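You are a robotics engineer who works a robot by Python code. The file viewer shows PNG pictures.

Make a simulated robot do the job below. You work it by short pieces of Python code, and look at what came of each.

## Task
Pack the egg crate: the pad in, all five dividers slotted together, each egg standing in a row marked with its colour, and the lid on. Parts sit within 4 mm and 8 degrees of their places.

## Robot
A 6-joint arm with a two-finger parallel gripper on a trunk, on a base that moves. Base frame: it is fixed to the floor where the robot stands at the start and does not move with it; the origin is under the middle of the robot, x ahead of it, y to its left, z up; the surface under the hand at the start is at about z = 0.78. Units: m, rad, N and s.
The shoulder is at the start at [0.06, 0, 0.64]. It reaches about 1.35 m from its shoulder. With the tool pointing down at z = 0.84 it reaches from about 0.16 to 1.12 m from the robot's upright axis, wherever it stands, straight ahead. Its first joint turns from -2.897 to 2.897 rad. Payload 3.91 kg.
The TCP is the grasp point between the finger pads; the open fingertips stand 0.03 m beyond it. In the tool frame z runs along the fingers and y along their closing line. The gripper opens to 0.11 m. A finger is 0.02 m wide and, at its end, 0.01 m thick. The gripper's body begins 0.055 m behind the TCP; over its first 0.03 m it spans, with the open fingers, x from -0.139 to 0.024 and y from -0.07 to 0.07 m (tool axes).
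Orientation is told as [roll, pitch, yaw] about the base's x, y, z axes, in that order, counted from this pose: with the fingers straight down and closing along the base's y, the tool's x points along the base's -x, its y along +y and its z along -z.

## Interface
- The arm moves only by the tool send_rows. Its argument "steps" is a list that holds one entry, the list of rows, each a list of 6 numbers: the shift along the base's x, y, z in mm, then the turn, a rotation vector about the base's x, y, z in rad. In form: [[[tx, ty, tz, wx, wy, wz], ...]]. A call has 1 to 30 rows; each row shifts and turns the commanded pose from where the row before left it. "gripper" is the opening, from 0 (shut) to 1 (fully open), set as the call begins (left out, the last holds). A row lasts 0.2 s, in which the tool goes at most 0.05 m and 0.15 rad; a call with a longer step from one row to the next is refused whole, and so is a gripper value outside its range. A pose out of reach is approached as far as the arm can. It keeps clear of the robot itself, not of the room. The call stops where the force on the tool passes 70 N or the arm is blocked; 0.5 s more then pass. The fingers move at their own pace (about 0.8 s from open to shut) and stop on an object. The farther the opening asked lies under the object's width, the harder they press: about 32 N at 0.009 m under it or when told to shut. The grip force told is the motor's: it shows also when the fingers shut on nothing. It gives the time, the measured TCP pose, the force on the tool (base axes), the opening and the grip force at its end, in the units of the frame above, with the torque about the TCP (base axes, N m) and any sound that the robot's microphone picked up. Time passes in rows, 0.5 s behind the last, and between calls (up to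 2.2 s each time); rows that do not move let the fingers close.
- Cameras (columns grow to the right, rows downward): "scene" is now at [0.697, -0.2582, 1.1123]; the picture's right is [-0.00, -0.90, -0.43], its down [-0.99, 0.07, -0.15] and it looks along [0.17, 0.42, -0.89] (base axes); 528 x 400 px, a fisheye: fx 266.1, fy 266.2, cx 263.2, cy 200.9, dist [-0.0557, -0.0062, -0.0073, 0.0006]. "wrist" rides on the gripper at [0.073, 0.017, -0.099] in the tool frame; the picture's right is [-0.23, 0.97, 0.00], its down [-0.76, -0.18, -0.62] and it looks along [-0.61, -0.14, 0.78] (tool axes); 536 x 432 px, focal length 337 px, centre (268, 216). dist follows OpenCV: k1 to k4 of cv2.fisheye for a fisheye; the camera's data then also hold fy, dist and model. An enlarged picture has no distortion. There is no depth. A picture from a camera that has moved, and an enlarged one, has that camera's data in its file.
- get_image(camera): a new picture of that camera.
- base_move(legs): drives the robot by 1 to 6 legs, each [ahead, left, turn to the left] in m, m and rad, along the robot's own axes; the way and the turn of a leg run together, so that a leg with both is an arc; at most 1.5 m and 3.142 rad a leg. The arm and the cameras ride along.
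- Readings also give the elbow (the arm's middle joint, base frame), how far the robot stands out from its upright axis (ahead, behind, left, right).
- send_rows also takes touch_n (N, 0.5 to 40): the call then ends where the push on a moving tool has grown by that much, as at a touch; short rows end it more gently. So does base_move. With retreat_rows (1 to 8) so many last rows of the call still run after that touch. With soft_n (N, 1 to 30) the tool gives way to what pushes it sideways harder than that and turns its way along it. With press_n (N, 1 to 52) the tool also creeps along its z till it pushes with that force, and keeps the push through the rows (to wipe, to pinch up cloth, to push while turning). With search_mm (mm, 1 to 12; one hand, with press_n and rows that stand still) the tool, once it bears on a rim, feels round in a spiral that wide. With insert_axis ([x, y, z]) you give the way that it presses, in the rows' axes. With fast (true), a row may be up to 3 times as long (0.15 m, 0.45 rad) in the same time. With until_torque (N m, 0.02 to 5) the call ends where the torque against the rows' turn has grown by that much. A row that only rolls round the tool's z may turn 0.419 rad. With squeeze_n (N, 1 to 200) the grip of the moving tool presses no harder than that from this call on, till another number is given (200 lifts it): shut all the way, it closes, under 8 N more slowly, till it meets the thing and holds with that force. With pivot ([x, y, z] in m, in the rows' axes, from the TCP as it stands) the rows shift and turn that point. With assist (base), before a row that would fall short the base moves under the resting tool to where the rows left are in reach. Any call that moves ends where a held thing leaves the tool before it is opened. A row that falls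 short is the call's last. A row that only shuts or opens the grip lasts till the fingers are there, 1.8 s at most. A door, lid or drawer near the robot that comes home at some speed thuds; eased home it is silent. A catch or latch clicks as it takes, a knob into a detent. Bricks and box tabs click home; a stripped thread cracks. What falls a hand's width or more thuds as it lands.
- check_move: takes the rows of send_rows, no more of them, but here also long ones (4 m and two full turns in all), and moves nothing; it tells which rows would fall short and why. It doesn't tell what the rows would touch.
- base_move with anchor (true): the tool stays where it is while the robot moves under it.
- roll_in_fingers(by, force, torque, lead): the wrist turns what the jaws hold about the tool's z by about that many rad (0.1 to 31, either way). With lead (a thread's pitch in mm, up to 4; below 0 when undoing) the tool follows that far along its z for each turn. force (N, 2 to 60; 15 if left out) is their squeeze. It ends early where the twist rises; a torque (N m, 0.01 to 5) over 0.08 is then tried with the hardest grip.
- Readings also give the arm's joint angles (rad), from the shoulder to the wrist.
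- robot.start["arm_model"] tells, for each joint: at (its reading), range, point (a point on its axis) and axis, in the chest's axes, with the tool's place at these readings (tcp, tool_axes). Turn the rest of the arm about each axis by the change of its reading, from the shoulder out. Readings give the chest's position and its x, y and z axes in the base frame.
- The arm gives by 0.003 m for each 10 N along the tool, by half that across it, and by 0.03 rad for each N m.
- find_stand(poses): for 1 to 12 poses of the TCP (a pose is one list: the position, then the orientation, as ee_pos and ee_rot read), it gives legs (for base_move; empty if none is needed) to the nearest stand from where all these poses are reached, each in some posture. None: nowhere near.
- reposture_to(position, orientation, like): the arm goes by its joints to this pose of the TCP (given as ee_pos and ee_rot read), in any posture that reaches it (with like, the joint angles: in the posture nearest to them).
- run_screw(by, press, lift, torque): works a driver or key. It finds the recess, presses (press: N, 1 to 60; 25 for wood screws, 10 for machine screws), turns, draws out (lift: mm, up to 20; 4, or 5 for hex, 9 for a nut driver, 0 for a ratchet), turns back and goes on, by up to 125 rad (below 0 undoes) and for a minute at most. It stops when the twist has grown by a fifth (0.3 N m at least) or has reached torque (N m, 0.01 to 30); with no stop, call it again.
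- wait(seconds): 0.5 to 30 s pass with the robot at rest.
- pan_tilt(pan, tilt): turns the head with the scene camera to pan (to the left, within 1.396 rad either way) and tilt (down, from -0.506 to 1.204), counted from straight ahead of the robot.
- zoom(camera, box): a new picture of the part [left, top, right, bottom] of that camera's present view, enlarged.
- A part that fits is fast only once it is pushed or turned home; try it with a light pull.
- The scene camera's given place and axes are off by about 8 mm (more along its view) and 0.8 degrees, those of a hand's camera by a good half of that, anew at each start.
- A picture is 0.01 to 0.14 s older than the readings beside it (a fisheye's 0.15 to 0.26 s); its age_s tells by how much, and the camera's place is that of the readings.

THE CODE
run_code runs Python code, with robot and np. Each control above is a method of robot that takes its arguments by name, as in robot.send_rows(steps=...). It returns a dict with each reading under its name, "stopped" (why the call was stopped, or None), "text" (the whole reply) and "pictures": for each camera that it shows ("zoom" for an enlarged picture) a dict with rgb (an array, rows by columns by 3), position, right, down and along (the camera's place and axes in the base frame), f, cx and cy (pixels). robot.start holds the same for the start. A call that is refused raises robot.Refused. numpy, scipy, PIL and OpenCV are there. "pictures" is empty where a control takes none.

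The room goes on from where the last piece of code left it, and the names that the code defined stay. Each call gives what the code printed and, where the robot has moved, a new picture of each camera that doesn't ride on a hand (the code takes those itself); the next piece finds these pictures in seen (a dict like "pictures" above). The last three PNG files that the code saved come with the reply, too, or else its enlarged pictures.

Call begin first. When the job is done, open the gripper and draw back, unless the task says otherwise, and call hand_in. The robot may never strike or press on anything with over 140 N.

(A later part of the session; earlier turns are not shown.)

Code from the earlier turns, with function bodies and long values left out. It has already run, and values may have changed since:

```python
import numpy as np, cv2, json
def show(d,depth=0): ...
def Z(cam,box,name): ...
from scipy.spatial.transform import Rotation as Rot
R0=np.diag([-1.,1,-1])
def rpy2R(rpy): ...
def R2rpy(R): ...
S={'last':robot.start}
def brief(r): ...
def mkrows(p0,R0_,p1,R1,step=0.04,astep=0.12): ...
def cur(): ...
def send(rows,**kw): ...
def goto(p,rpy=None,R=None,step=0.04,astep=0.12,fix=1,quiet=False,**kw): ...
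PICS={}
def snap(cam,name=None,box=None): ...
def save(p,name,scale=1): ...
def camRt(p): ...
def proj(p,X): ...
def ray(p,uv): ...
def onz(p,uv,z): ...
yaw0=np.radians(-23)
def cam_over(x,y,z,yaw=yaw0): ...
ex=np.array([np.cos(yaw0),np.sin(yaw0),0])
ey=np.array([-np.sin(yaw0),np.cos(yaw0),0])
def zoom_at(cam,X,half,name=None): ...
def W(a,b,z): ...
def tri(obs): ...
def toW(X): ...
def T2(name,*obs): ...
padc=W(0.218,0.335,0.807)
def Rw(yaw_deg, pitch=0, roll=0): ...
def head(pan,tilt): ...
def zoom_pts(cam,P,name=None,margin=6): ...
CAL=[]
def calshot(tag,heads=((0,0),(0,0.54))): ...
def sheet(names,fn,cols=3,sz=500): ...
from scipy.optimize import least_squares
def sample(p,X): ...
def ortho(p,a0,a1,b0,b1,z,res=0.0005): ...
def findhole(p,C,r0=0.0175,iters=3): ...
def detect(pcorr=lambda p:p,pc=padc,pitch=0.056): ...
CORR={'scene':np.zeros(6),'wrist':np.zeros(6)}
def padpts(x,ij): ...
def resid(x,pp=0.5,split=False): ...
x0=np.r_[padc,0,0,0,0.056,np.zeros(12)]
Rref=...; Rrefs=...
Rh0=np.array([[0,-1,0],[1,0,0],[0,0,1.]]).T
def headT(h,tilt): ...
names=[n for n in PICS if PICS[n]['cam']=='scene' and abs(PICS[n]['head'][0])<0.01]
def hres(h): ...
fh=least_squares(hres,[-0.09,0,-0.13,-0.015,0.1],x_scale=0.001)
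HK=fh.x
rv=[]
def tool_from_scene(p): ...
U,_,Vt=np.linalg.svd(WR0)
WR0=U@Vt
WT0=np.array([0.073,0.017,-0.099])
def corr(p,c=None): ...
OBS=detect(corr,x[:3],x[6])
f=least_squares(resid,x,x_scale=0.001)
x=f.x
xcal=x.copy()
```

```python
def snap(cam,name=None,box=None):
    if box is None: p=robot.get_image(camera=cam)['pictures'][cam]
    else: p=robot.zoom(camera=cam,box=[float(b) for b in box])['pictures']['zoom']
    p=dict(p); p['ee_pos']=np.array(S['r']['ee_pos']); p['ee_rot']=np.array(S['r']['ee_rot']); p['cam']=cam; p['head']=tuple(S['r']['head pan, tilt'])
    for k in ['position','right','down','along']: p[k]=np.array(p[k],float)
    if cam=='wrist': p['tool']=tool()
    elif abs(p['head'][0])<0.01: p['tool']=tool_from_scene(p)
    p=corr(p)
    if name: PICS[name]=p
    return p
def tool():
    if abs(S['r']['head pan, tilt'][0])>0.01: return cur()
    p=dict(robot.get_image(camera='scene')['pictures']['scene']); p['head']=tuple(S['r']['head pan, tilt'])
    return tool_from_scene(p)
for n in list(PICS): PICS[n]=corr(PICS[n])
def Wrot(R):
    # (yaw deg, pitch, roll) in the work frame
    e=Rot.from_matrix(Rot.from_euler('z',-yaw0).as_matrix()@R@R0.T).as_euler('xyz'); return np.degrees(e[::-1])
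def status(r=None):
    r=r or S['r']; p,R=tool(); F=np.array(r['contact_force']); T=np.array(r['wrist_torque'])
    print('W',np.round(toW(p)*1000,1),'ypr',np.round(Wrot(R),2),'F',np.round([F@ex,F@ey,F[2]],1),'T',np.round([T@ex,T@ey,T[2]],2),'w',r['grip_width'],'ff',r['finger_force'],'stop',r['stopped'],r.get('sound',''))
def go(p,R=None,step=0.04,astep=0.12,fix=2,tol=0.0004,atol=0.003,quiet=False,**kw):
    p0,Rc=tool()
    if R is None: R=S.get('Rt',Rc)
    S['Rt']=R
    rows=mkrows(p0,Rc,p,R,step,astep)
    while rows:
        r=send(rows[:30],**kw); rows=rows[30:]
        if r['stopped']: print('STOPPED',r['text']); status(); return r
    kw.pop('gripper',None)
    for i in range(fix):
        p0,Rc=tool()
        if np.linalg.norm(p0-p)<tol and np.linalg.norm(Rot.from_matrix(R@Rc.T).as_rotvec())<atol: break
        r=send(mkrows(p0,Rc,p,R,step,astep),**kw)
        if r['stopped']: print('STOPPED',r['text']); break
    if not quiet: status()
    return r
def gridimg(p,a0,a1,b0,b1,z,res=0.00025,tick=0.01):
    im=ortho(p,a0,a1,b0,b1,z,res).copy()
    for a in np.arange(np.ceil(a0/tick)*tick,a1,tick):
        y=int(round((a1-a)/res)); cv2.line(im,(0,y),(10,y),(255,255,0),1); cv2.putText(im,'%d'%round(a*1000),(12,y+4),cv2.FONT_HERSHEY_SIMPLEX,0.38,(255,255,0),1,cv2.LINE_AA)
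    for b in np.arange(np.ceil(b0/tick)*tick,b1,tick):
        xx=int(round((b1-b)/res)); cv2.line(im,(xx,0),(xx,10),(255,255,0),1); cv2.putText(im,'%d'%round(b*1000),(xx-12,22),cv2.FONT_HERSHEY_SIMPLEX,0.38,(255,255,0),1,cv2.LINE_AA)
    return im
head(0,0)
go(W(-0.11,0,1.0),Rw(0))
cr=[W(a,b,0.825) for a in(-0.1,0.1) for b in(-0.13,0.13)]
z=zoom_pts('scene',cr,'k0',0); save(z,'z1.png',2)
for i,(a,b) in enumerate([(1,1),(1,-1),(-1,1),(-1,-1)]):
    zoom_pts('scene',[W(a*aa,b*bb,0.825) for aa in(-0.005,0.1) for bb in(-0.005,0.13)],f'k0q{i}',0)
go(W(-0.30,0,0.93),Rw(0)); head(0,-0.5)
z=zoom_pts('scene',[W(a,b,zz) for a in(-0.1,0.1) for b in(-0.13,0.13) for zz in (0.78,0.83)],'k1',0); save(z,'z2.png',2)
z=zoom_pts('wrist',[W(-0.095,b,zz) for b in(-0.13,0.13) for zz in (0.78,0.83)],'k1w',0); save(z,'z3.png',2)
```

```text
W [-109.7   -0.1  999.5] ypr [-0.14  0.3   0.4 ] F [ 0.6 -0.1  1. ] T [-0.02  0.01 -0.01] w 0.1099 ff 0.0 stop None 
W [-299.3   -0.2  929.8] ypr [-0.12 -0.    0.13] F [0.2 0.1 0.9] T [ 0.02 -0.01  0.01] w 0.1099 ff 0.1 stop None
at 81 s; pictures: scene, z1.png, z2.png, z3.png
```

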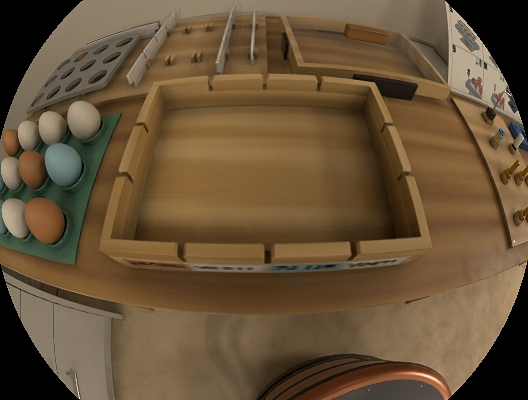

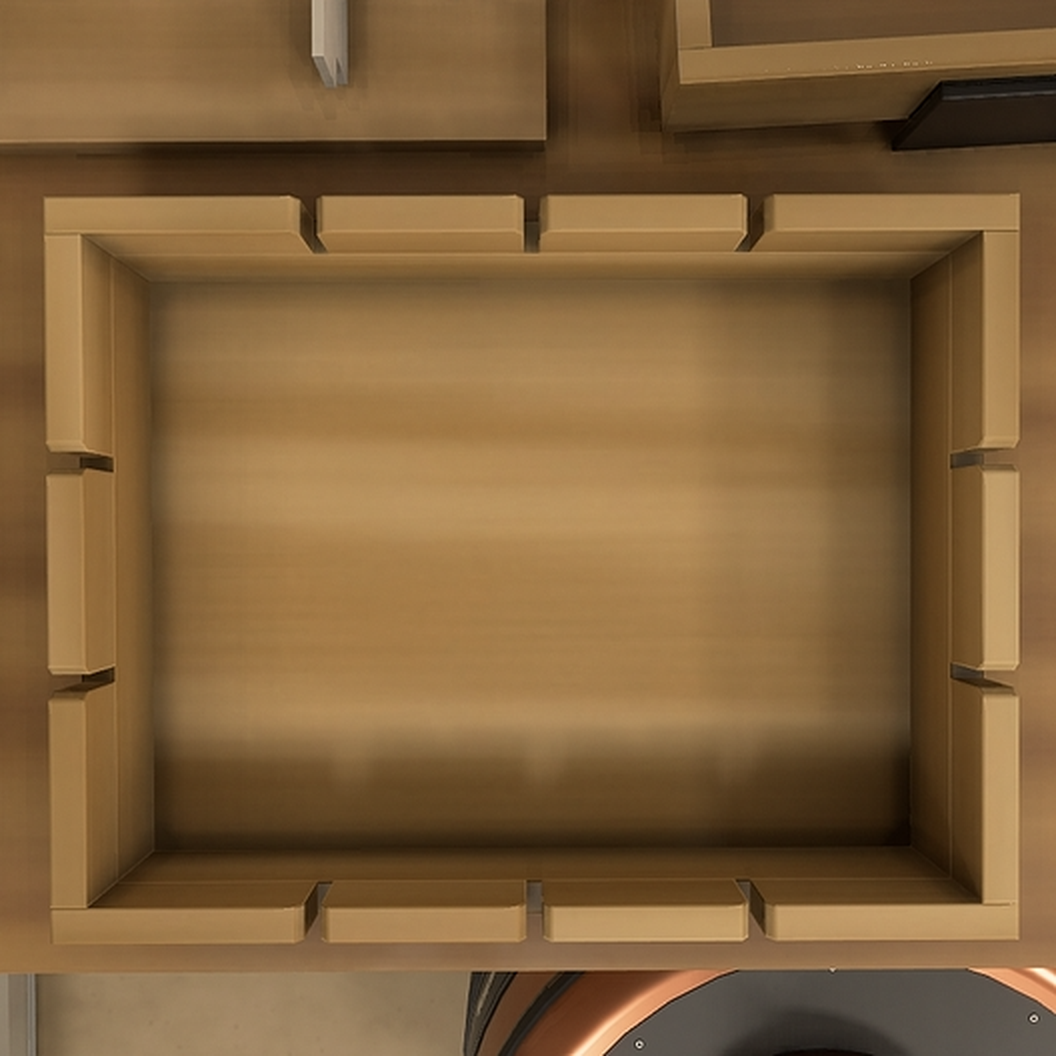

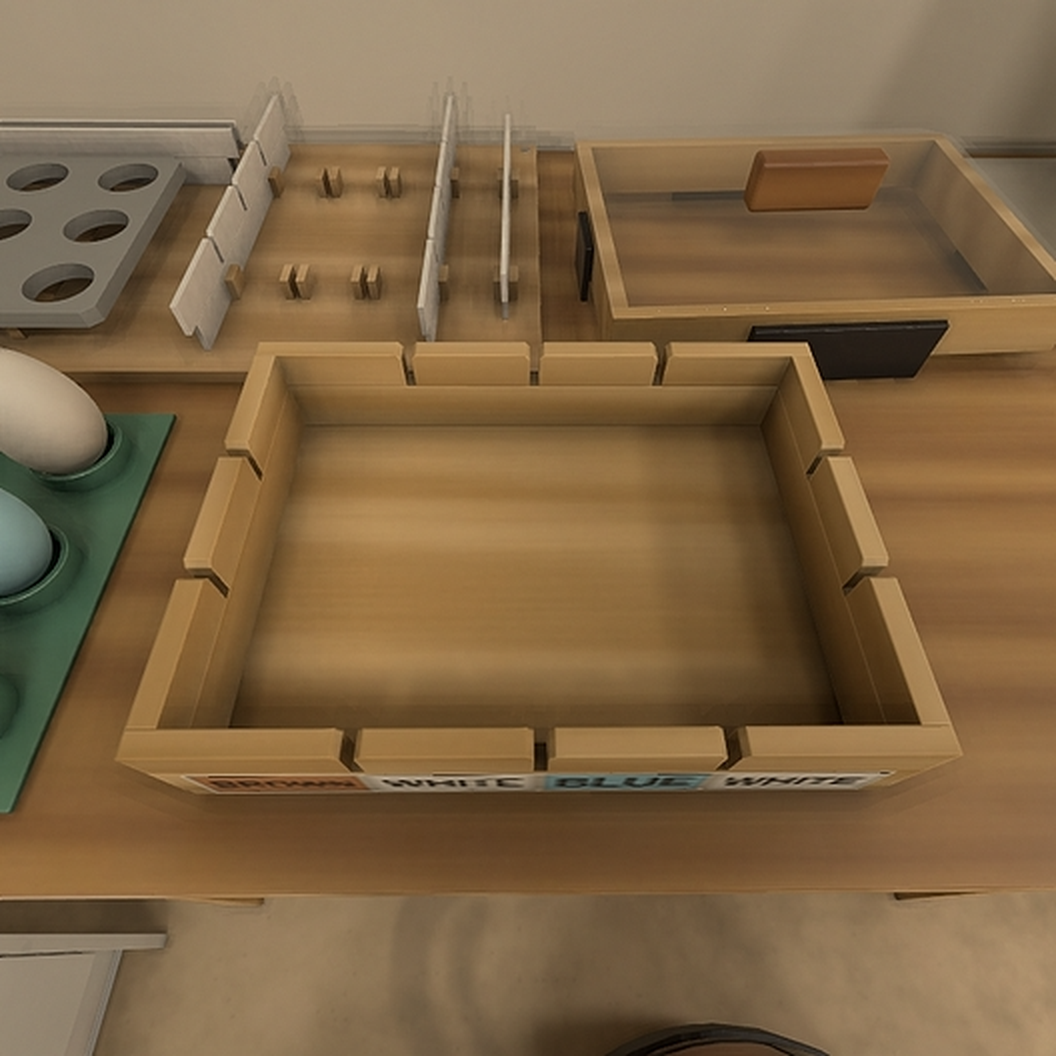

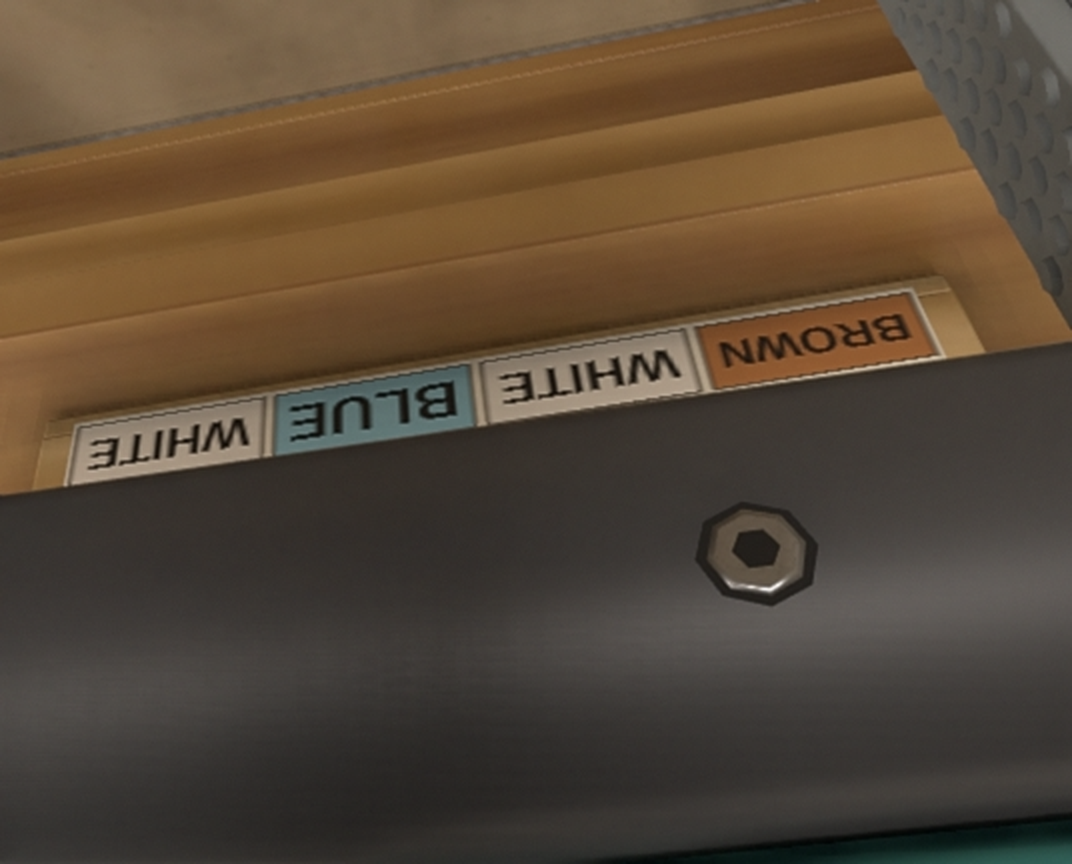

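```python
def T2(name,*obs,s=2):
    X,e=tri([(PICS[n],(np.array(uv)+0.5)/s-0.5) for n,uv in obs]); print(name,np.round(toW(X)*1000,1),[float(v) for v in e]); return X
FL=T2('far-left outer',('k0',(44,198)),('k1',(259,343)),('b0z',(214,302)))
FR=T2('far-right outer',('k0',(1019,194)),('k1',(808,343)),('b0z',(844,296)))
NL=T2('near-left outer',('k0',(52,943)),('k1',(116,760)),('b0z',(220,785)))
NR=T2('near-right outer',('k0',(1018,939)),('k1',(962,755)),('b0z',(847,779)))
T2('floor far-left',('k0',(149,281)),('k1',(303,425)))
T2('floor far-right',('k0',(912,277)),('k1',(763,425)))
T2('notch bottom far mid',('k0',(532,252)),('k1',(535,386)))
T2('board corner top',('k0',(546,139)),('k1',(541,372)),('b1z',(807,823)))
T2('lid near-left top',('k0',(681,83)),('k1',(612,318)),('b0z',(625,222)))
T2('long2 near top',('k0',(316,55)),('k1',(423,306)),('b1z',(686,836)))
print('ctr',toW((FL+FR+NL+NR)/4), 'yaw',np.degrees(np.arctan2(*(toW(FL+FR)-toW(NL+NR))[[1,0]])), np.degrees(np.arctan2(-(toW(FL+NL)-toW(FR+NR))[0],(toW(FL+NL)-toW(FR+NR))[1])))
save(gridimg(PICS['k0'],-0.11,0.11,-0.135,0.135,0.826,0.0002),'o.png')
```

```text
far-left outer [ 81.3 119.2 827.5] [0.4, 0.2, 0.7]
far-right outer [  84.9 -121.6  827.1] [1.2, 0.4, 0.8]
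near-left outer [-103.3  116.7  827.6] [0.9, 0.2, 0.8]
near-right outer [-100.5 -124.1  826.7] [0.9, 0.3, 1.0]
floor far-left [ 72.6 111.2 790.4] [0.3, 0.3]
floor far-right [  75.4 -112.8  790.3] [1.1, 1.1]
notch bottom far mid [ 74.1  -0.9 812.5] [0.4, 0.4]
board corner top [115.8  -4.8 788.6] [0.4, 0.2, 0.3]
lid near-left top [116.2 -38.8 818.1] [0.5, 0.4, 0.7]
long2 near top [122.5  54.3 818.7] [1.1, 1.2, 0.4]
ctr [-0.0094 -0.0024  0.8272] yaw 0.7720763731520951 0.7550274360012897
at 81 s; pictures: o.png
```

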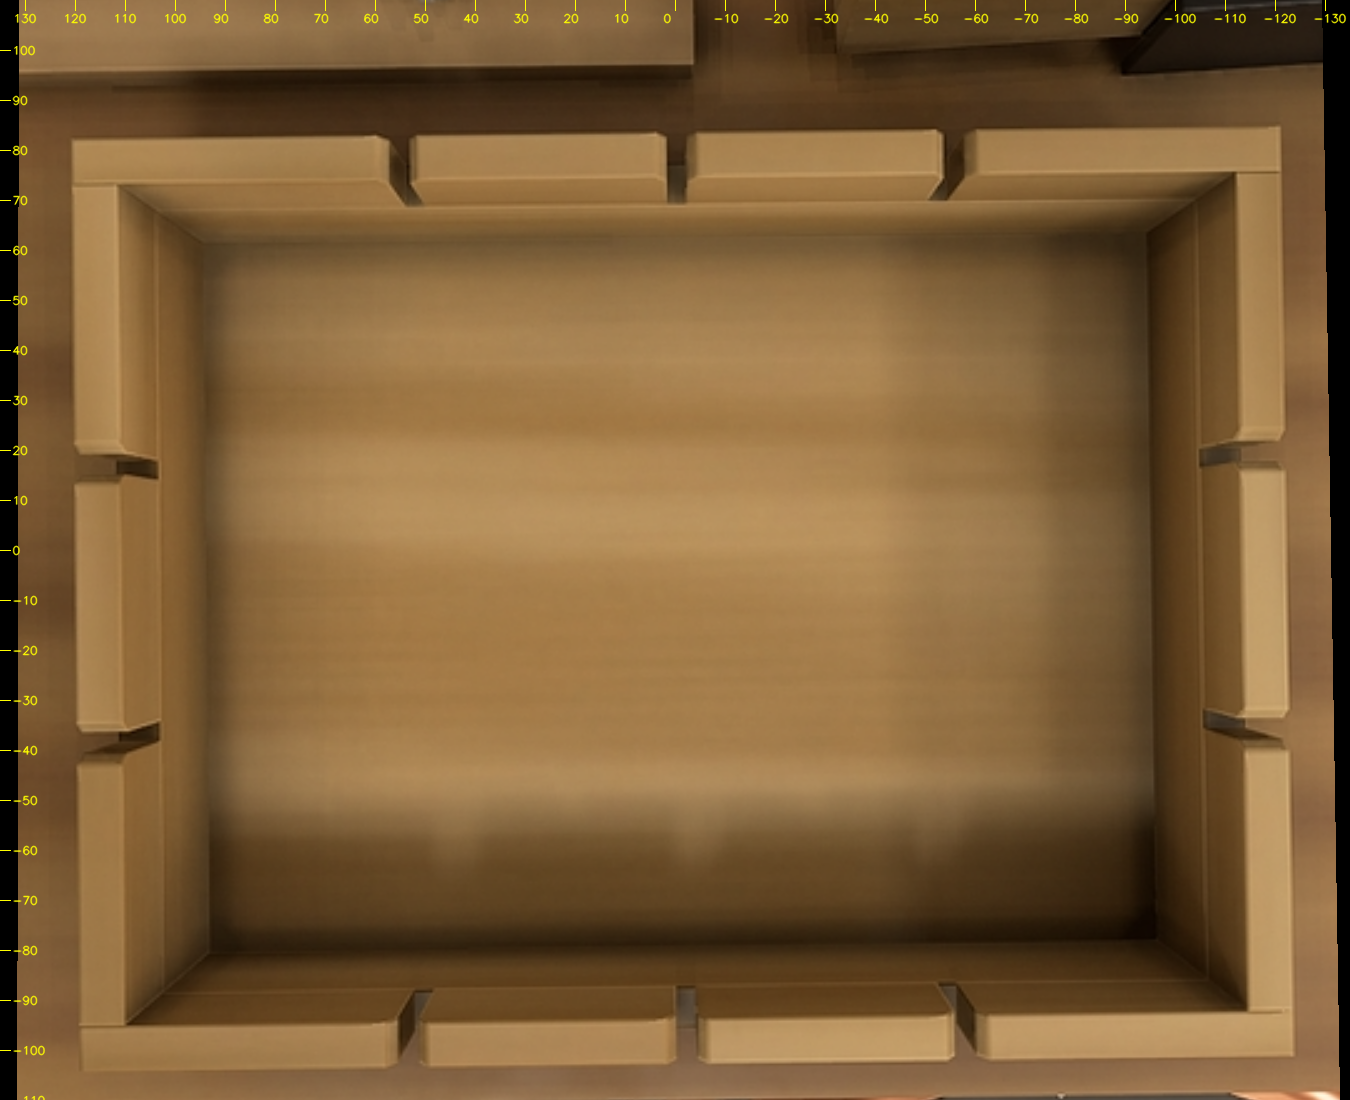

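```python
def settle(t=0.5):
    S['r']=robot.wait(seconds=t); return S['r']
head(0,0)
go(W(-0.119,-0.002,0.97),Rw(0),fix=0)
for i in range(4):
    status(); settle(); status()
    go(W(-0.119,-0.002,0.97),Rw(0),fix=0,quiet=True)
settle(1.0); status()
z=zoom_pts('scene',cr,'k2',0)
save(gridimg(PICS['k2'],-0.11,0.11,-0.135,0.135,0.8272,0.0002),'o.png')
```

```text
W [-119.5   -1.   971.4] ypr [-0.11  0.15  0.14] F [ 0.6  0.4 -0.7] T [ 0.02 -0.02  0.  ] w 0.1099 ff 0.1 stop None 
W [-119.5   -1.   971.4] ypr [-0.11  0.15  0.14] F [ 0.6  0.4 -0.7] T [ 0.02 -0.02  0.  ] w 0.1099 ff 0.1 stop None 
W [-119.3   -0.6  971.1] ypr [-0.12  0.06  0.09] F [-0.2 -0.1  0.6] T [ 0.03  0.   -0.01] w 0.1099 ff 0.1 stop None 
W [-118.5   -2.2  969.2] ypr [-0.12  0.07  0.11] F [ 0.3 -0.1  0.6] T [0.   0.02 0.02] w 0.1099 ff 0.1 stop None 
W [-118.5   -2.2  969.1] ypr [-0.12  0.06  0.1 ] F [-0.9  0.3  0.8] T [ 0.   -0.01  0.02] w 0.1099 ff 0.1 stop None 
W [-119.9   -1.9  970.1] ypr [ 0.33 -0.28 -0.36] F [-0.   0.9 -0.4] T [-0.    0.01  0.01] w 0.1099 ff 0.0 stop None 
W [-120.    -1.9  970.1] ypr [ 0.32 -0.27 -0.36] F [-1.   0.   0.5] T [-0.01  0.03  0.01] w 0.1099 ff 0.1 stop None 
W [-119.    -1.8  970. ] ypr [-0.13 -0.21  0.09] F [-1.  -0.7  0.7] T [ 0.    0.   -0.01] w 0.1099 ff 0.0 stop None 
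W [-119.1   -1.7  970. ] ypr [-0.19 -0.21  0.11] F [ 0.6  0.1 -0.1] T [ 0.   -0.01  0.01] w 0.1099 ff 0.0 stop None 
W [-118.2   -2.8  969.1] ypr [0.32 0.3  0.07] F [0.3 0.5 0.7] T [-0.02  0.01  0.01] w 0.1099 ff 0.1 stop None
at 89 s; pictures: scene, o.png
```

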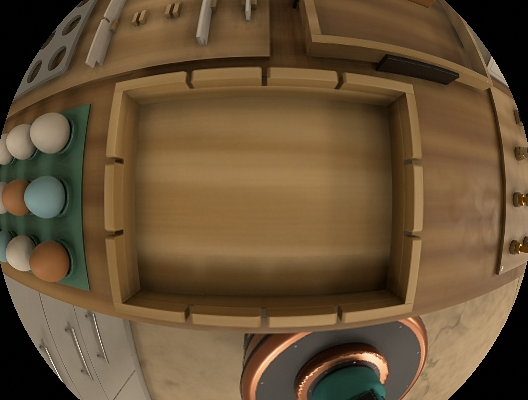

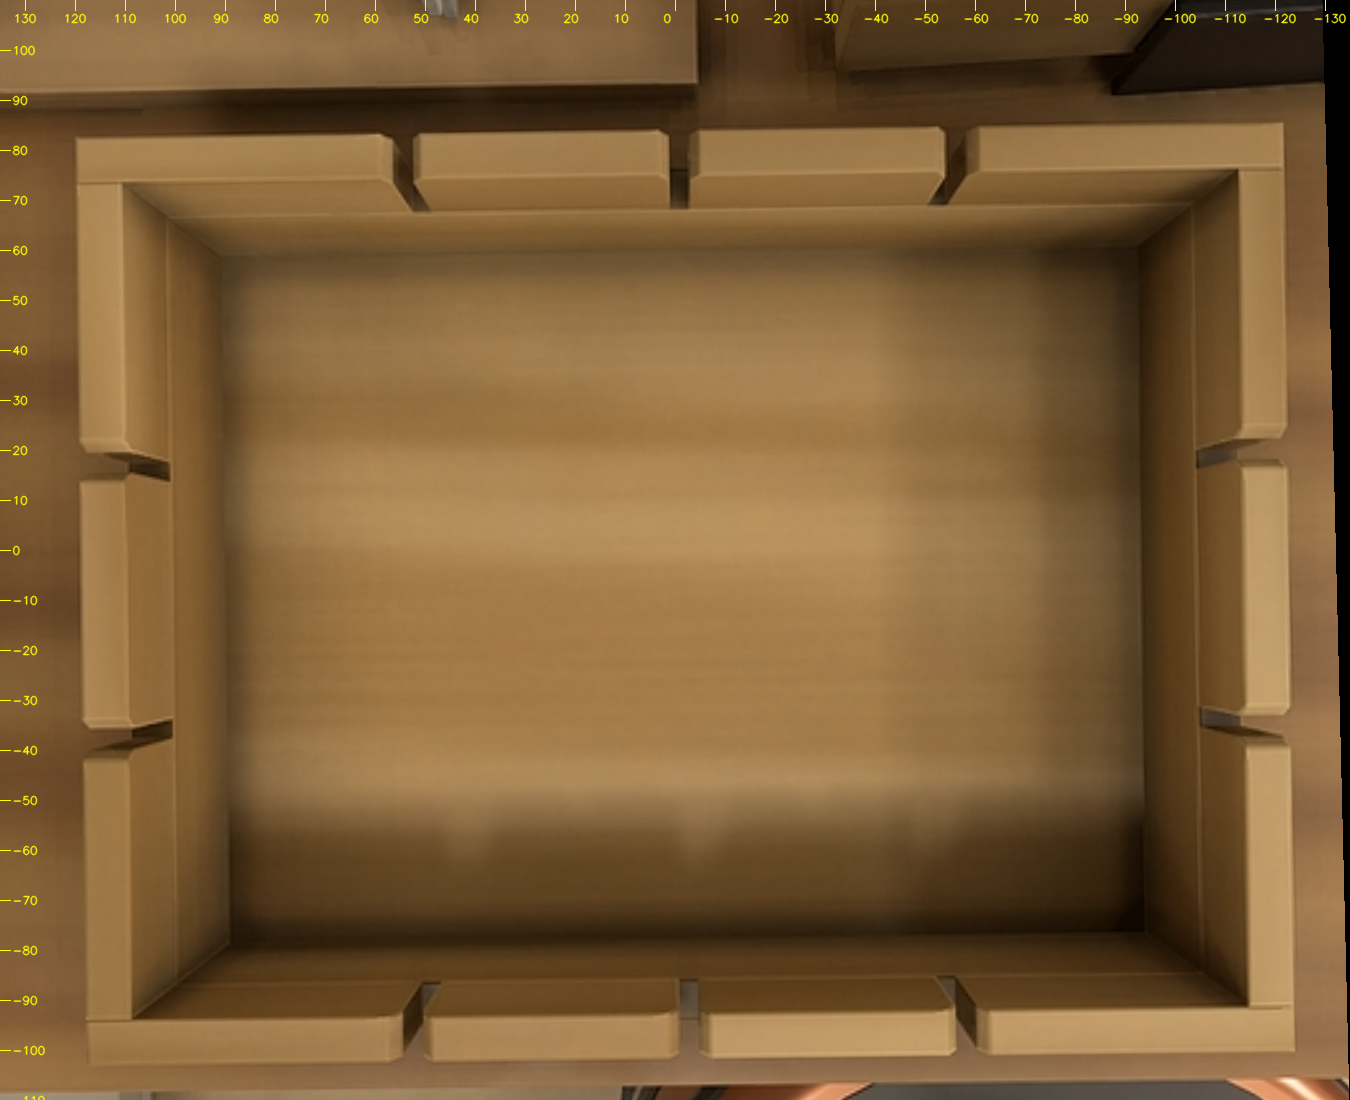

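```python
def st2(tag):
    p,R=tool(); print(tag,np.round(toW(p)*1000,2),np.round(Wrot(R),2),S['r']['joint angles'])
st2('start')
for i in range(3): send([[0]*6]); st2('zero')
for i in range(6): send([list(ex*0.5)+[0,0,0]]); st2('+a .5')
for i in range(6): send([list(-ex*0.5)+[0,0,0]]); st2('-a .5')
for i in range(6): send([[0,0,0,0,0,0.002]]); st2('+yaw .11')
for i in range(6): send([[0,0,0,0,0,-0.002]]); st2('-yaw .11')
for i in range(5): send([[0,0,-5,0,0,0]]); st2('-z5')
for i in range(5): send([[0,0,5,0,0,0]]); st2('+z5')
```

```text
start [-118.16   -2.76  969.06] [0.32 0.3  0.07] [-0.12, -0.264, 0.0, 2.009, 0.003, 1.398, 0.517]
zero [-118.16   -2.76  969.06] [0.32 0.3  0.07] [-0.12, -0.264, 0.0, 2.009, 0.003, 1.398, 0.517]
zero [-118.16   -2.76  969.06] [0.32 0.3  0.07] [-0.12, -0.264, 0.0, 2.009, 0.003, 1.398, 0.517]
zero [-118.16   -2.76  969.06] [0.32 0.3  0.07] [-0.12, -0.264, 0.0, 2.009, 0.003, 1.398, 0.517]
+a .5 [-118.16   -2.76  969.06] [0.32 0.3  0.07] [-0.12, -0.264, 0.0, 2.009, 0.003, 1.398, 0.517]
+a .5 [-117.39   -3.28  968.99] [0.31 0.31 0.07] [-0.119, -0.264, 0.0, 2.007, 0.003, 1.398, 0.515]
+a .5 [-117.3    -3.24  968.97] [0.31 0.3  0.07] [-0.119, -0.264, 0.0, 2.007, 0.003, 1.398, 0.515]
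+a .5 [-116.51   -2.82  968.89] [0.32 0.31 0.06] [-0.119, -0.262, 0.0, 2.007, 0.003, 1.398, 0.513]
+a .5 [-116.47   -2.91  968.87] [0.32 0.3  0.07] [-0.119, -0.262, 0.0, 2.007, 0.003, 1.398, 0.513]
+a .5 [-115.59   -2.43  968.79] [0.32 0.31 0.06] [-0.119, -0.26, 0.0, 2.005, 0.003, 1.398, 0.513]
-a .5 [-115.59   -2.43  968.87] [0.32 0.3  0.07] [-0.119, -0.26, 0.0, 2.005, 0.003, 1.398, 0.513]
-a .5 [-115.79   -2.94  968.96] [0.32 0.3  0.08] [-0.117, -0.26, 0.0, 2.005, 0.003, 1.398, 0.513]
-a .5 [-117.02   -2.61  969.03] [0.33 0.28 0.07] [-0.12, -0.262, 0.0, 2.007, 0.003, 1.398, 0.515]
-a .5 [-116.93   -2.57  968.95] [0.32 0.29 0.07] [-0.12, -0.262, 0.0, 2.007, 0.003, 1.398, 0.515]
-a .5 [-116.94   -2.56  968.86] [0.32 0.3  0.07] [-0.12, -0.262, 0.0, 2.007, 0.003, 1.398, 0.515]
-a .5 [-118.17   -2.97  968.94] [0.32 0.29 0.08] [-0.12, -0.264, 0.0, 2.009, 0.003, 1.398, 0.515]
+yaw .11 [-118.1    -2.63  968.96] [0.32 0.3  0.07] [-0.12, -0.264, 0.0, 2.009, 0.003, 1.398, 0.517]
+yaw .11 [-118.11   -2.63  968.97] [0.32 0.3  0.07] [-0.12, -0.264, 0.0, 2.009, 0.003, 1.398, 0.517]
+yaw .11 [-118.14   -2.53  968.96] [0.32 0.3  0.07] [-0.12, -0.264, 0.0, 2.009, 0.003, 1.398, 0.517]
+yaw .11 [-118.3    -2.18  968.96] [0.33 0.3  0.07] [-0.122, -0.264, 0.0, 2.009, 0.003, 1.398, 0.517]
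+yaw .11 [-118.38   -2.71  968.95] [0.81 0.34 0.05] [-0.12, -0.264, 0.0, 2.009, 0.003, 1.4, 0.508]
+yaw .11 [-118.38   -2.73  968.96] [0.82 0.35 0.05] [-0.12, -0.264, 0.0, 2.009, 0.003, 1.4, 0.508]
-yaw .11 [-118.38   -2.73  968.86] [0.82 0.35 0.04] [-0.12, -0.264, 0.0, 2.009, 0.003, 1.4, 0.508]
-yaw .11 [-118.38   -2.74  968.96] [0.82 0.35 0.04] [-0.12, -0.264, 0.0, 2.009, 0.003, 1.4, 0.508]
-yaw .11 [-118.53   -2.42  968.84] [0.39 0.39 0.02] [-0.122, -0.264, 0.0, 2.009, 0.003, 1.4, 0.515]
-yaw .11 [-118.54   -2.28  968.86] [0.33 0.4  0.01] [-0.122, -0.264, 0.0, 2.009, 0.003, 1.4, 0.517]
-yaw .11 [-118.54   -2.27  968.86] [0.32 0.4  0.02] [-0.122, -0.264, 0.0, 2.009, 0.003, 1.4, 0.517]
-yaw .11 [-117.64   -2.85  968.78] [0.31 0.41 0.02] [-0.12, -0.262, 0.0, 2.007, 0.003, 1.4, 0.515]
-z5 [-117.96   -3.1   964.66] [0.31 0.4  0.02] [-0.12, -0.262, 0.0, 2.016, 0.003, 1.393, 0.515]
-z5 [-117.14   -3.51  958.68] [0.31 0.41 0.02] [-0.119, -0.26, 0.0, 2.025, 0.003, 1.381, 0.513]
-z5 [-117.63   -2.65  954.  ] [ 0.32  0.42 -0.  ] [-0.12, -0.258, 0.0, 2.032, 0.003, 1.372, 0.515]
-z5 [-117.74   -2.15  949.11] [ 0.32  0.43 -0.01] [-0.122, -0.258, 0.0, 2.04, 0.003, 1.363, 0.517]
-z5 [-117.93   -2.65  943.96] [0.31 0.4  0.02] [-0.12, -0.258, 0.0, 2.049, 0.003, 1.353, 0.515]
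+z5 [-118.31   -2.29  948.35] [0.32 0.4  0.01] [-0.122, -0.258, 0.0, 2.042, 0.003, 1.361, 0.517]
+z5 [-118.56   -2.92  953.41] [0.31 0.37 0.03] [-0.12, -0.26, 0.0, 2.035, 0.003, 1.37, 0.517]
+z5 [-117.59   -2.4   958.41] [0.32 0.37 0.03] [-0.12, -0.26, 0.0, 2.025, 0.003, 1.379, 0.517]
+z5 [-117.79   -1.96  963.54] [0.32 0.39 0.02] [-0.122, -0.26, 0.0, 2.016, 0.003, 1.389, 0.517]
+z5 [-118.     -2.47  968.63] [0.31 0.38 0.02] [-0.12, -0.262, 0.0, 2.009, 0.003, 1.4, 0.517]
at 105 s; pictures: scene
```

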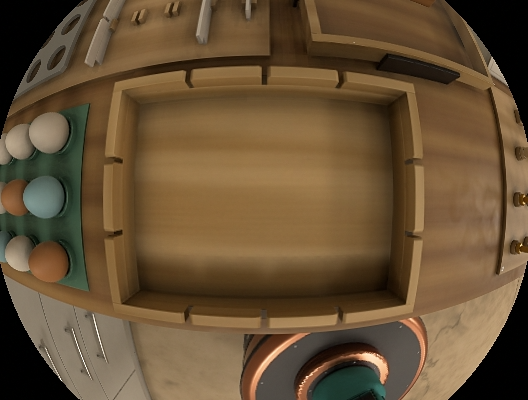

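```python
# crate from the settled view k2 (ortho read-out, mm): corners FL(82.3,119.7) FR(85.4,-121.6) NL(-102.7,117.5) NR(-100.2,-123.9)
cc=np.array([[82.3,119.7],[85.4,-121.6],[-102.7,117.5],[-100.2,-123.9]])/1000
ctr=W(*cc.mean(0),0); dy=0.5*(np.arctan2(2.25,185.3)+np.arctan2(2.8,241.35))
c0=ctr.copy(); yaw0=yaw0+dy
ex=np.array([np.cos(yaw0),np.sin(yaw0),0]); ey=np.array([-np.sin(yaw0),np.cos(yaw0),0])
print(c0,np.degrees(yaw0))
def qfix(p,R,**kw):
    p0,Rc=tool(); d=np.round((p-p0)*1000*0.95)
    e0=Wrot(Rc); de=Wrot(R)-e0; de[0]=(de[0]+180)%360-180; de=np.round(de*0.95/0.5)*0.5
    if not d.any() and not de.any(): return None
    e1=e0+de; R1=Rw(e1[0],np.radians(e1[1]),np.radians(e1[2]))
    return send(mkrows(p0,Rc,p0+d/1000,R1),**kw)
def go(p,R=None,step=0.04,astep=0.12,fix=1,quiet=False,**kw):
    p0,Rc=tool()
    if R is None: R=Rc
    rows=mkrows(p0,Rc,p,R,step,astep)
    while rows:
        r=send(rows[:30],**kw); rows=rows[30:]
        if r['stopped']: print('STOPPED',r['text']); status(); return r
    kw.pop('gripper',None)
    for i in range(fix):
        settle(); r=qfix(p,R,**kw)
        if r is None: break
        if r['stopped']: print('STOPPED',r['text']); break
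    if not quiet: status()
    return S['r']
def onW(n,uv,z,s=2): return np.round(toW(onz(PICS[n],(np.array(uv,float)+0.5)/s-0.5,z))*1000,1)
print('table back edge',onW('b2z',[(120,221),(1000,222)],0.7825))
print('baseboard top/bottom',onW('b2z',[(50,416)],0.08),onW('b2z',[(50,433)],0.0))
print('wall shade line',onW('b2z',[(500,214)],0.7825))
print('pad',toW(xcal[:3])*1000,np.degrees(xcal[5]-dy))
go(W(-0.05,0,1.03),Rw(90-np.degrees(yaw0)))
for g in (1,0.1):
    r=send([[0]*6]*5,gripper=g); print(g,r['ee_pos'],r['stands out'],r['grip_width'])
go(W(-0.05,0,1.03),Rw(0))
head(0,0.54); send([[0]*6]*5,gripper=0.15)
s=snap('scene'); save(s,'s.png',2); w=snap('wrist'); save(w,'w.png',2)
```

```text
[0.5961 0.0115 0.    ] -22.319819935721917
table back edge [[390.9 477.4 782.5]
 [391.6  88.8 782.5]]
baseboard top/bottom [[397.2 939.9  80. ]] [[382.9 989.1   0. ]]
wall shade line [[394.5 310.  782.5]]
pad [225.1893 335.0496 808.3622] 0.019762314950733457
W [ -50.3   -0.8 1030.2] ypr [112.54   0.07  -0.07] F [-0.1 -1.2 -0.7] T [-0.01 -0.    0.02] w 0.1099 ff 0.1 stop None 
1 [0.5496, 0.03, 1.0296] [0.619, 0.305, 0.305, 0.305] 0.1099
0.1 [0.5497, 0.0302, 1.0294] [0.605, 0.305, 0.305, 0.305] 0.0114
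W [ -49.6   -1.1 1030.3] ypr [ 0.18  0.01 -0.09] F [-0.2 -0.2  0.1] T [ 0.01  0.04 -0.02] w 0.0114 ff 0.0 stop None
at 121 s; pictures: scene, s.png, w.png
```

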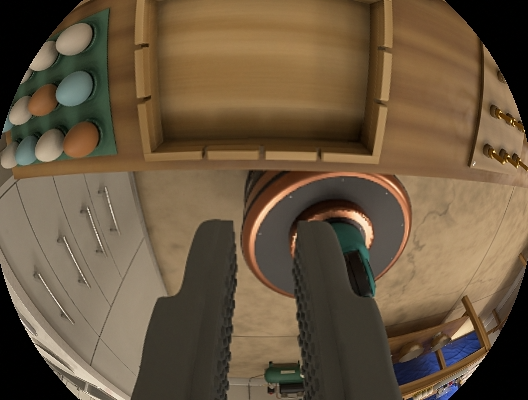

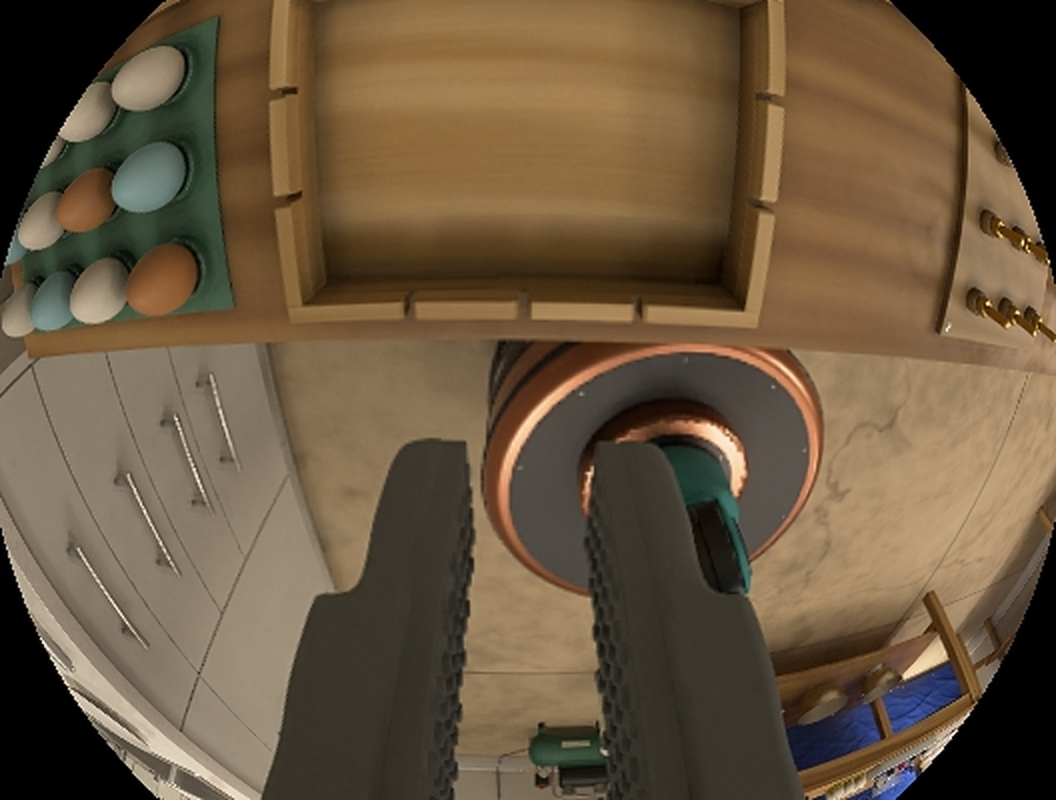

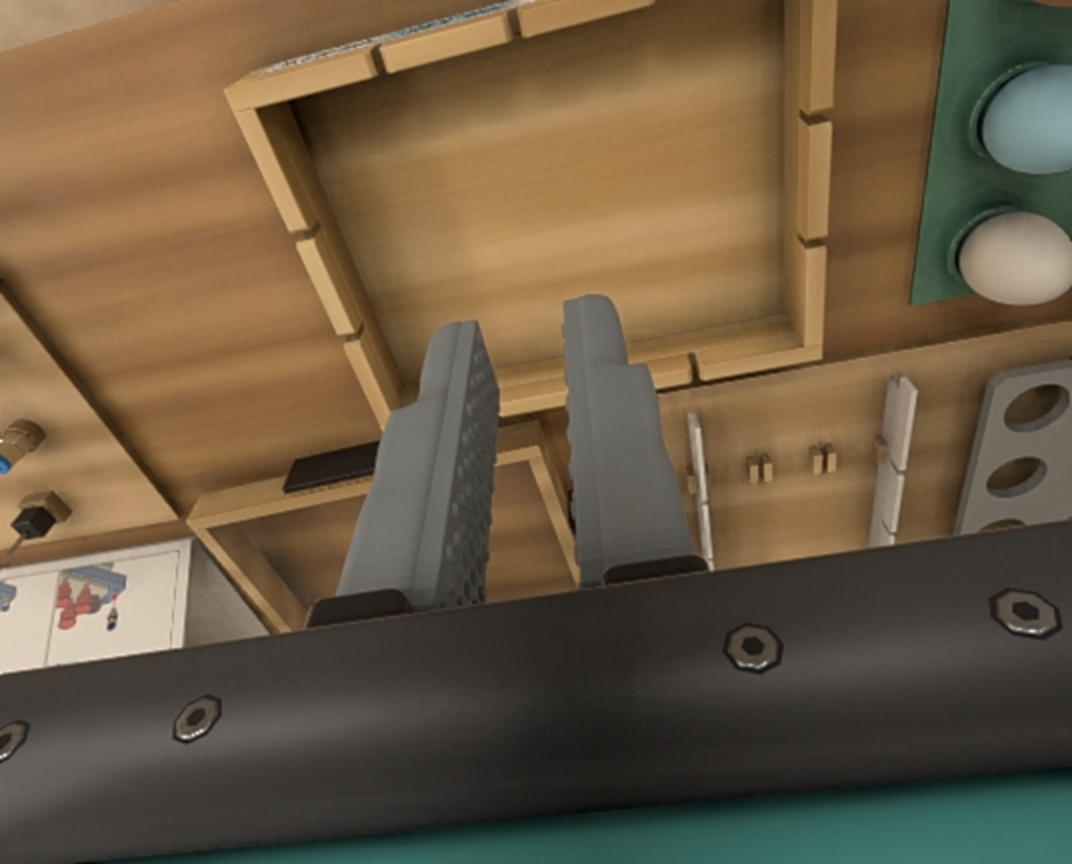

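```python
def planeimg(p,O,u,v,u0,u1,v0,v1,res=0.0001,tick=0.005):
    # picture on plane O + s*u + t*v ; s to the right, t downward
    Ss,Tt=np.meshgrid(np.arange(u0,u1,res),np.arange(v0,v1,res))
    im=np.nan_to_num(sample(p,O+Ss[...,None]*u+Tt[...,None]*v)).astype(np.uint8).copy()
    for t in np.arange(np.ceil(v0/tick-1e-6)*tick,v1,tick):
        y=int(round((t-v0)/res)); cv2.line(im,(0,y),(10,y),(255,255,0),1); cv2.putText(im,'%d'%round(t*1000),(12,y+4),cv2.FONT_HERSHEY_SIMPLEX,0.38,(255,255,0),1,cv2.LINE_AA)
    for s_ in np.arange(np.ceil(u0/tick-1e-6)*tick,u1,tick):
        xx=int(round((s_-u0)/res)); cv2.line(im,(xx,0),(xx,10),(255,255,0),1); cv2.putText(im,'%d'%round(s_*1000),(xx-10,22),cv2.FONT_HERSHEY_SIMPLEX,0.38,(255,255,0),1,cv2.LINE_AA)
    return im
tp,Rt=tool(); print(S['r']['grip_width'])
fp=[tp+Rt@np.array([x_,y_,z_]) for x_ in(-0.01,0.01) for y_ in (-0.03,0.03) for z_ in (-0.005,0.035)]
zs=zoom_pts('scene',fp,'fs'); zw=zoom_pts('wrist',fp,'fw')
a=planeimg(zs,tp-0.01*Rt[:,0],Rt[:,1],Rt[:,2],-0.03,0.03,-0.01,0.045)
b=planeimg(zw,tp+0.01*Rt[:,0],Rt[:,1],Rt[:,2],-0.03,0.03,-0.01,0.045)
save(np.hstack([a,b]),'o.png'); save(zs,'z1.png',2); save(zw,'z2.png',2)
```

```text
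0.0167
at 121 s; pictures: o.png, z1.png, z2.png
```

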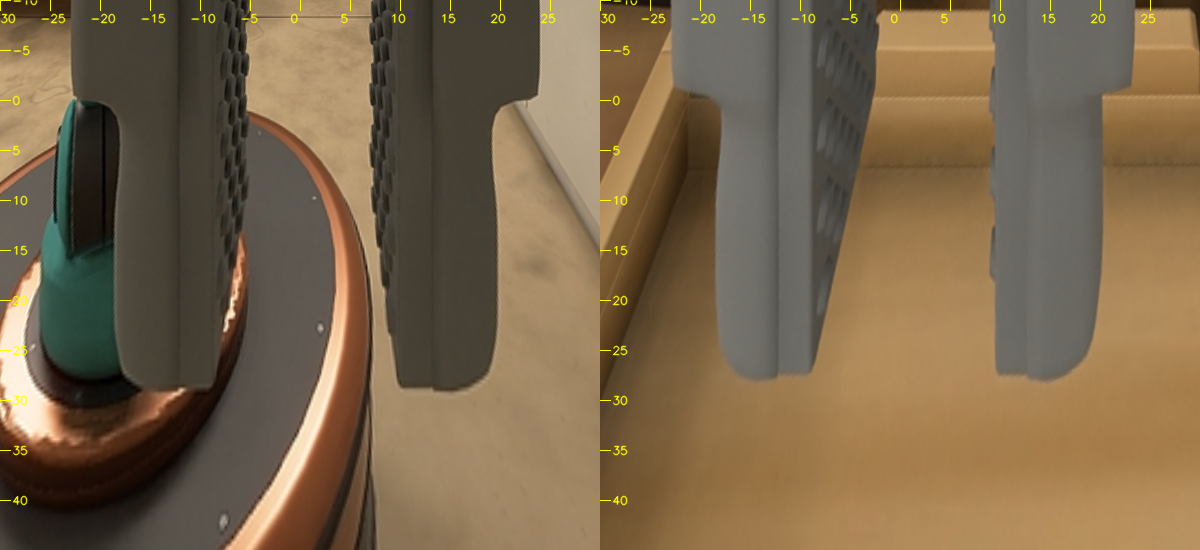

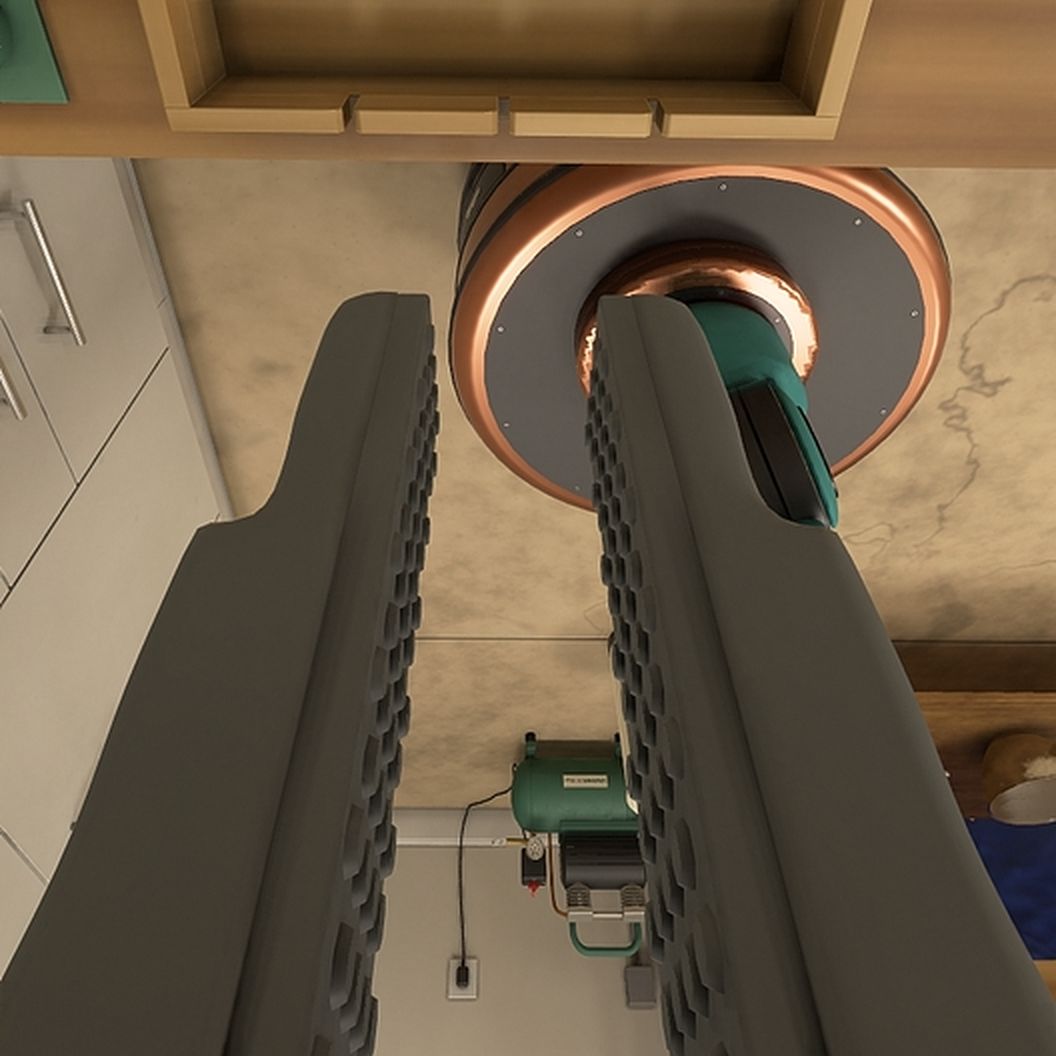

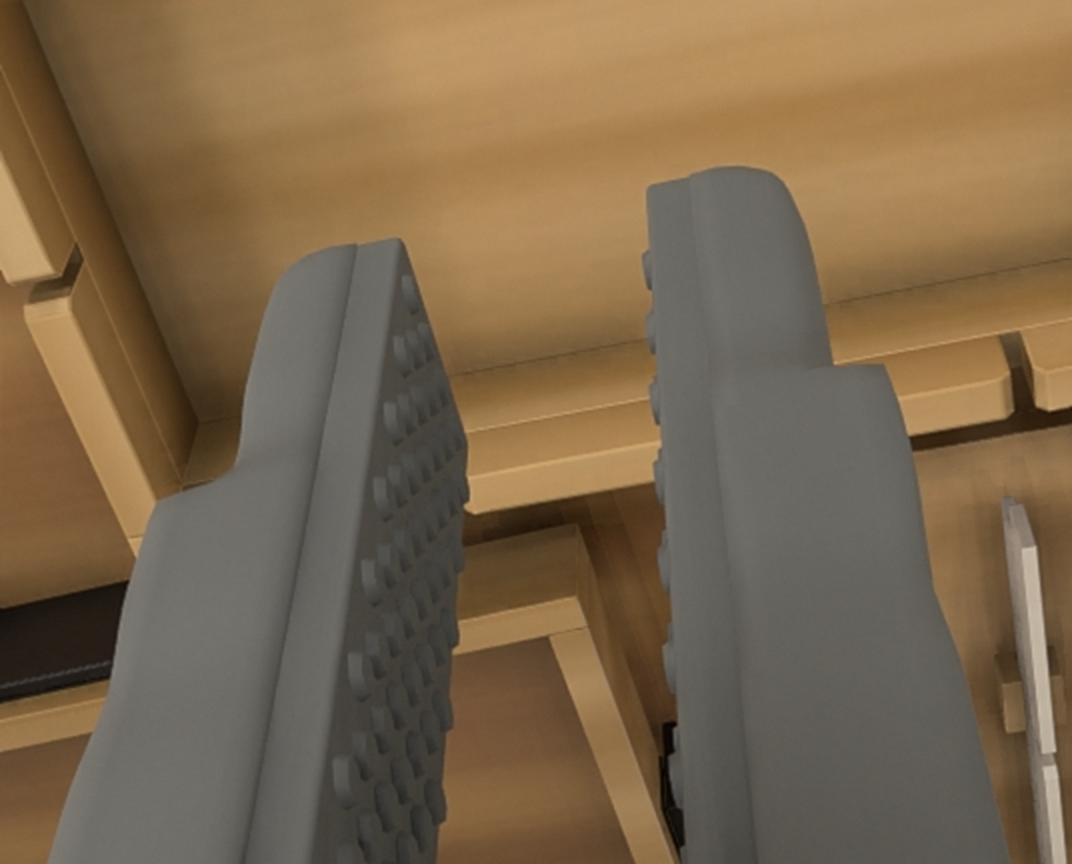

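```python
go(W(0,0,0.835),Rw(0))
r=send([[0,0,-1,0,0,0]]*22,touch_n=2); status(); print(r['text'])
settle(); status()
s=snap('scene'); save(s,'s.png',2)
go(W(0,0,0.90),Rw(0))
```

```text
W [ -0.2  -0.2 834.5] ypr [ 0.19 -0.05 -0.19] F [0.5 0.7 0.1] T [ 0.    0.02 -0.01] w 0.0167 ff 0.1 stop None 
W [ -0.2  -0.3 818. ] ypr [ 0.17 -0.07 -0.2 ] F [-0.1 -0.5  0.9] T [-0.01 -0.02  0.01] w 0.0169 ff 0.1 stop stopped in row 19: the force on the tool changed by as much as was asked; the commanded pose now lies on the row's line, as far along as the tool got 
t: 128.6
ee_pos: [0.5969, 0.0105, 0.8183]
ee_rot: [-0.004, -0.001, -0.388]
contact_force: [-0.3, -0.4, 0.9]
wrist_torque: [-0.02, -0.01, 0.01]
grip_width: 0.0169
finger_force: 0.1
joint angles: [-0.023, -0.035, 0.0, 2.08, -0.003, 1.093, 0.41]
elbow: [0.0863, -0.0004, 1.2334]
joints allow a turn about the tool's z of: [2.618, -3.316]
robot x, y, heading: [-0.0011, -0.0009, 0.001]
stands out: [0.709, 0.305, 0.305, 0.305]
chest position: [0.0622, 0.0005, 0.6394]
chest axes: [[1.0, 0.0, -0.0027], [0.0, 1.0, 0.0], [0.0027, 0.0, 1.0]]
head pan, tilt: [0.0, 0.539]
stopped in row 19: the force on the tool changed by as much as was asked; the commanded pose now lies on the row's line, as far along as the tool got
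W [ -0.4  -0.2 818. ] ypr [ 0.17 -0.07 -0.2 ] F [0.3 0.3 0.8] T [ 0.02  0.03 -0.01] w 0.0169 ff 0.0 stop None 
W [ -0.3   0.1 900.3] ypr [ 0.16  0.03 -0.26] F [ 0.3 -0.1 -0.6] T [ 0.03 -0.03  0.  ] w 0.0171 ff 0.1 stop None
at 131 s; pictures: scene, s.png
```

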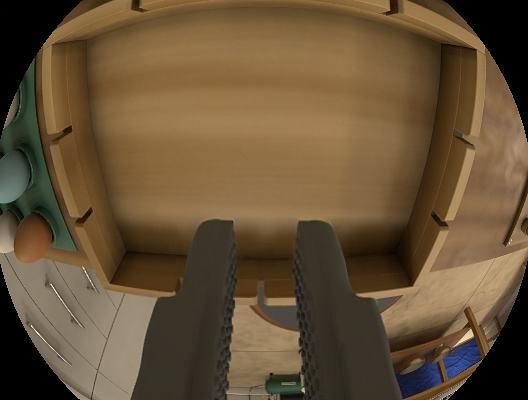

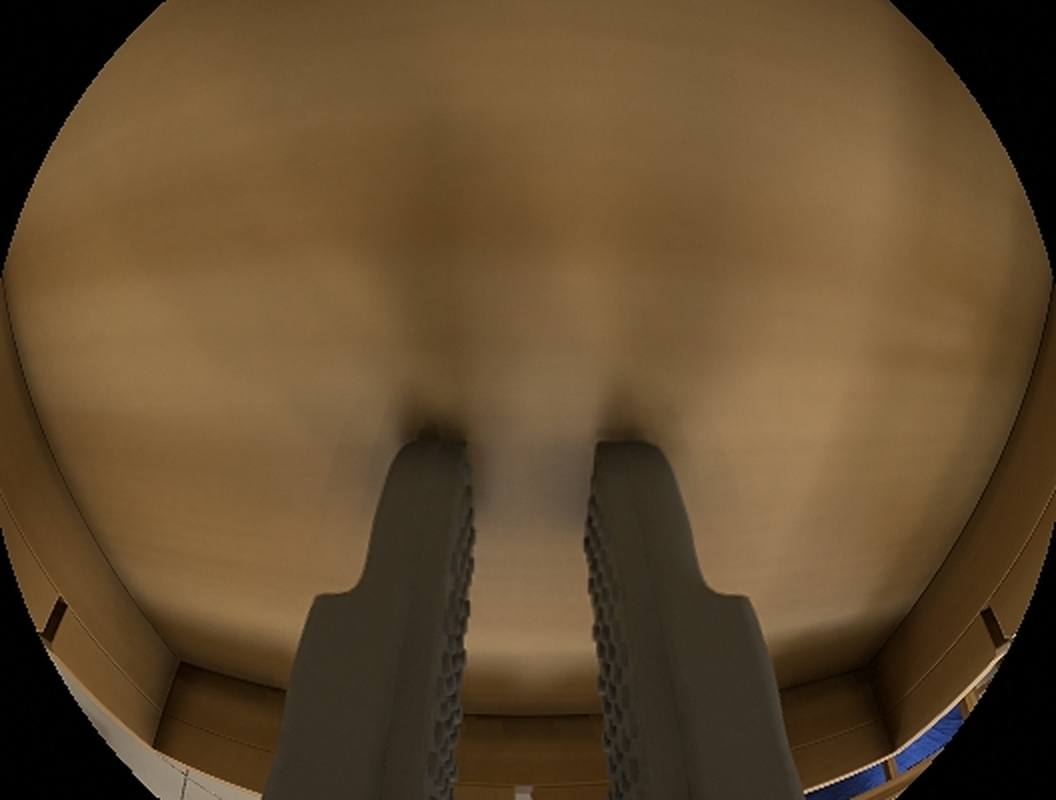

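```python
ez=np.array([0,0,1.])
save(gridimg(PICS['c0s0'],0.13,0.35,0.21,0.46,0.8084,0.0002),'o.png')
a=planeimg(PICS['c7w'],W(0.1425,0,0),-ey,-ez,-0.46,-0.21,-0.82,-0.775,0.0002,0.01)
b=planeimg(PICS['b3'],W(0.1425,0,0),-ey,-ez,-0.46,-0.21,-0.82,-0.775,0.0002,0.01)
c=planeimg(PICS['k1'],W(0.1425,0,0),-ey,-ez,-0.46,-0.21,-0.82,-0.775,0.0002,0.01)
save(np.vstack([a,b,c]),'o2.png')
```

```text
at 131 s; pictures: o.png, o2.png
```

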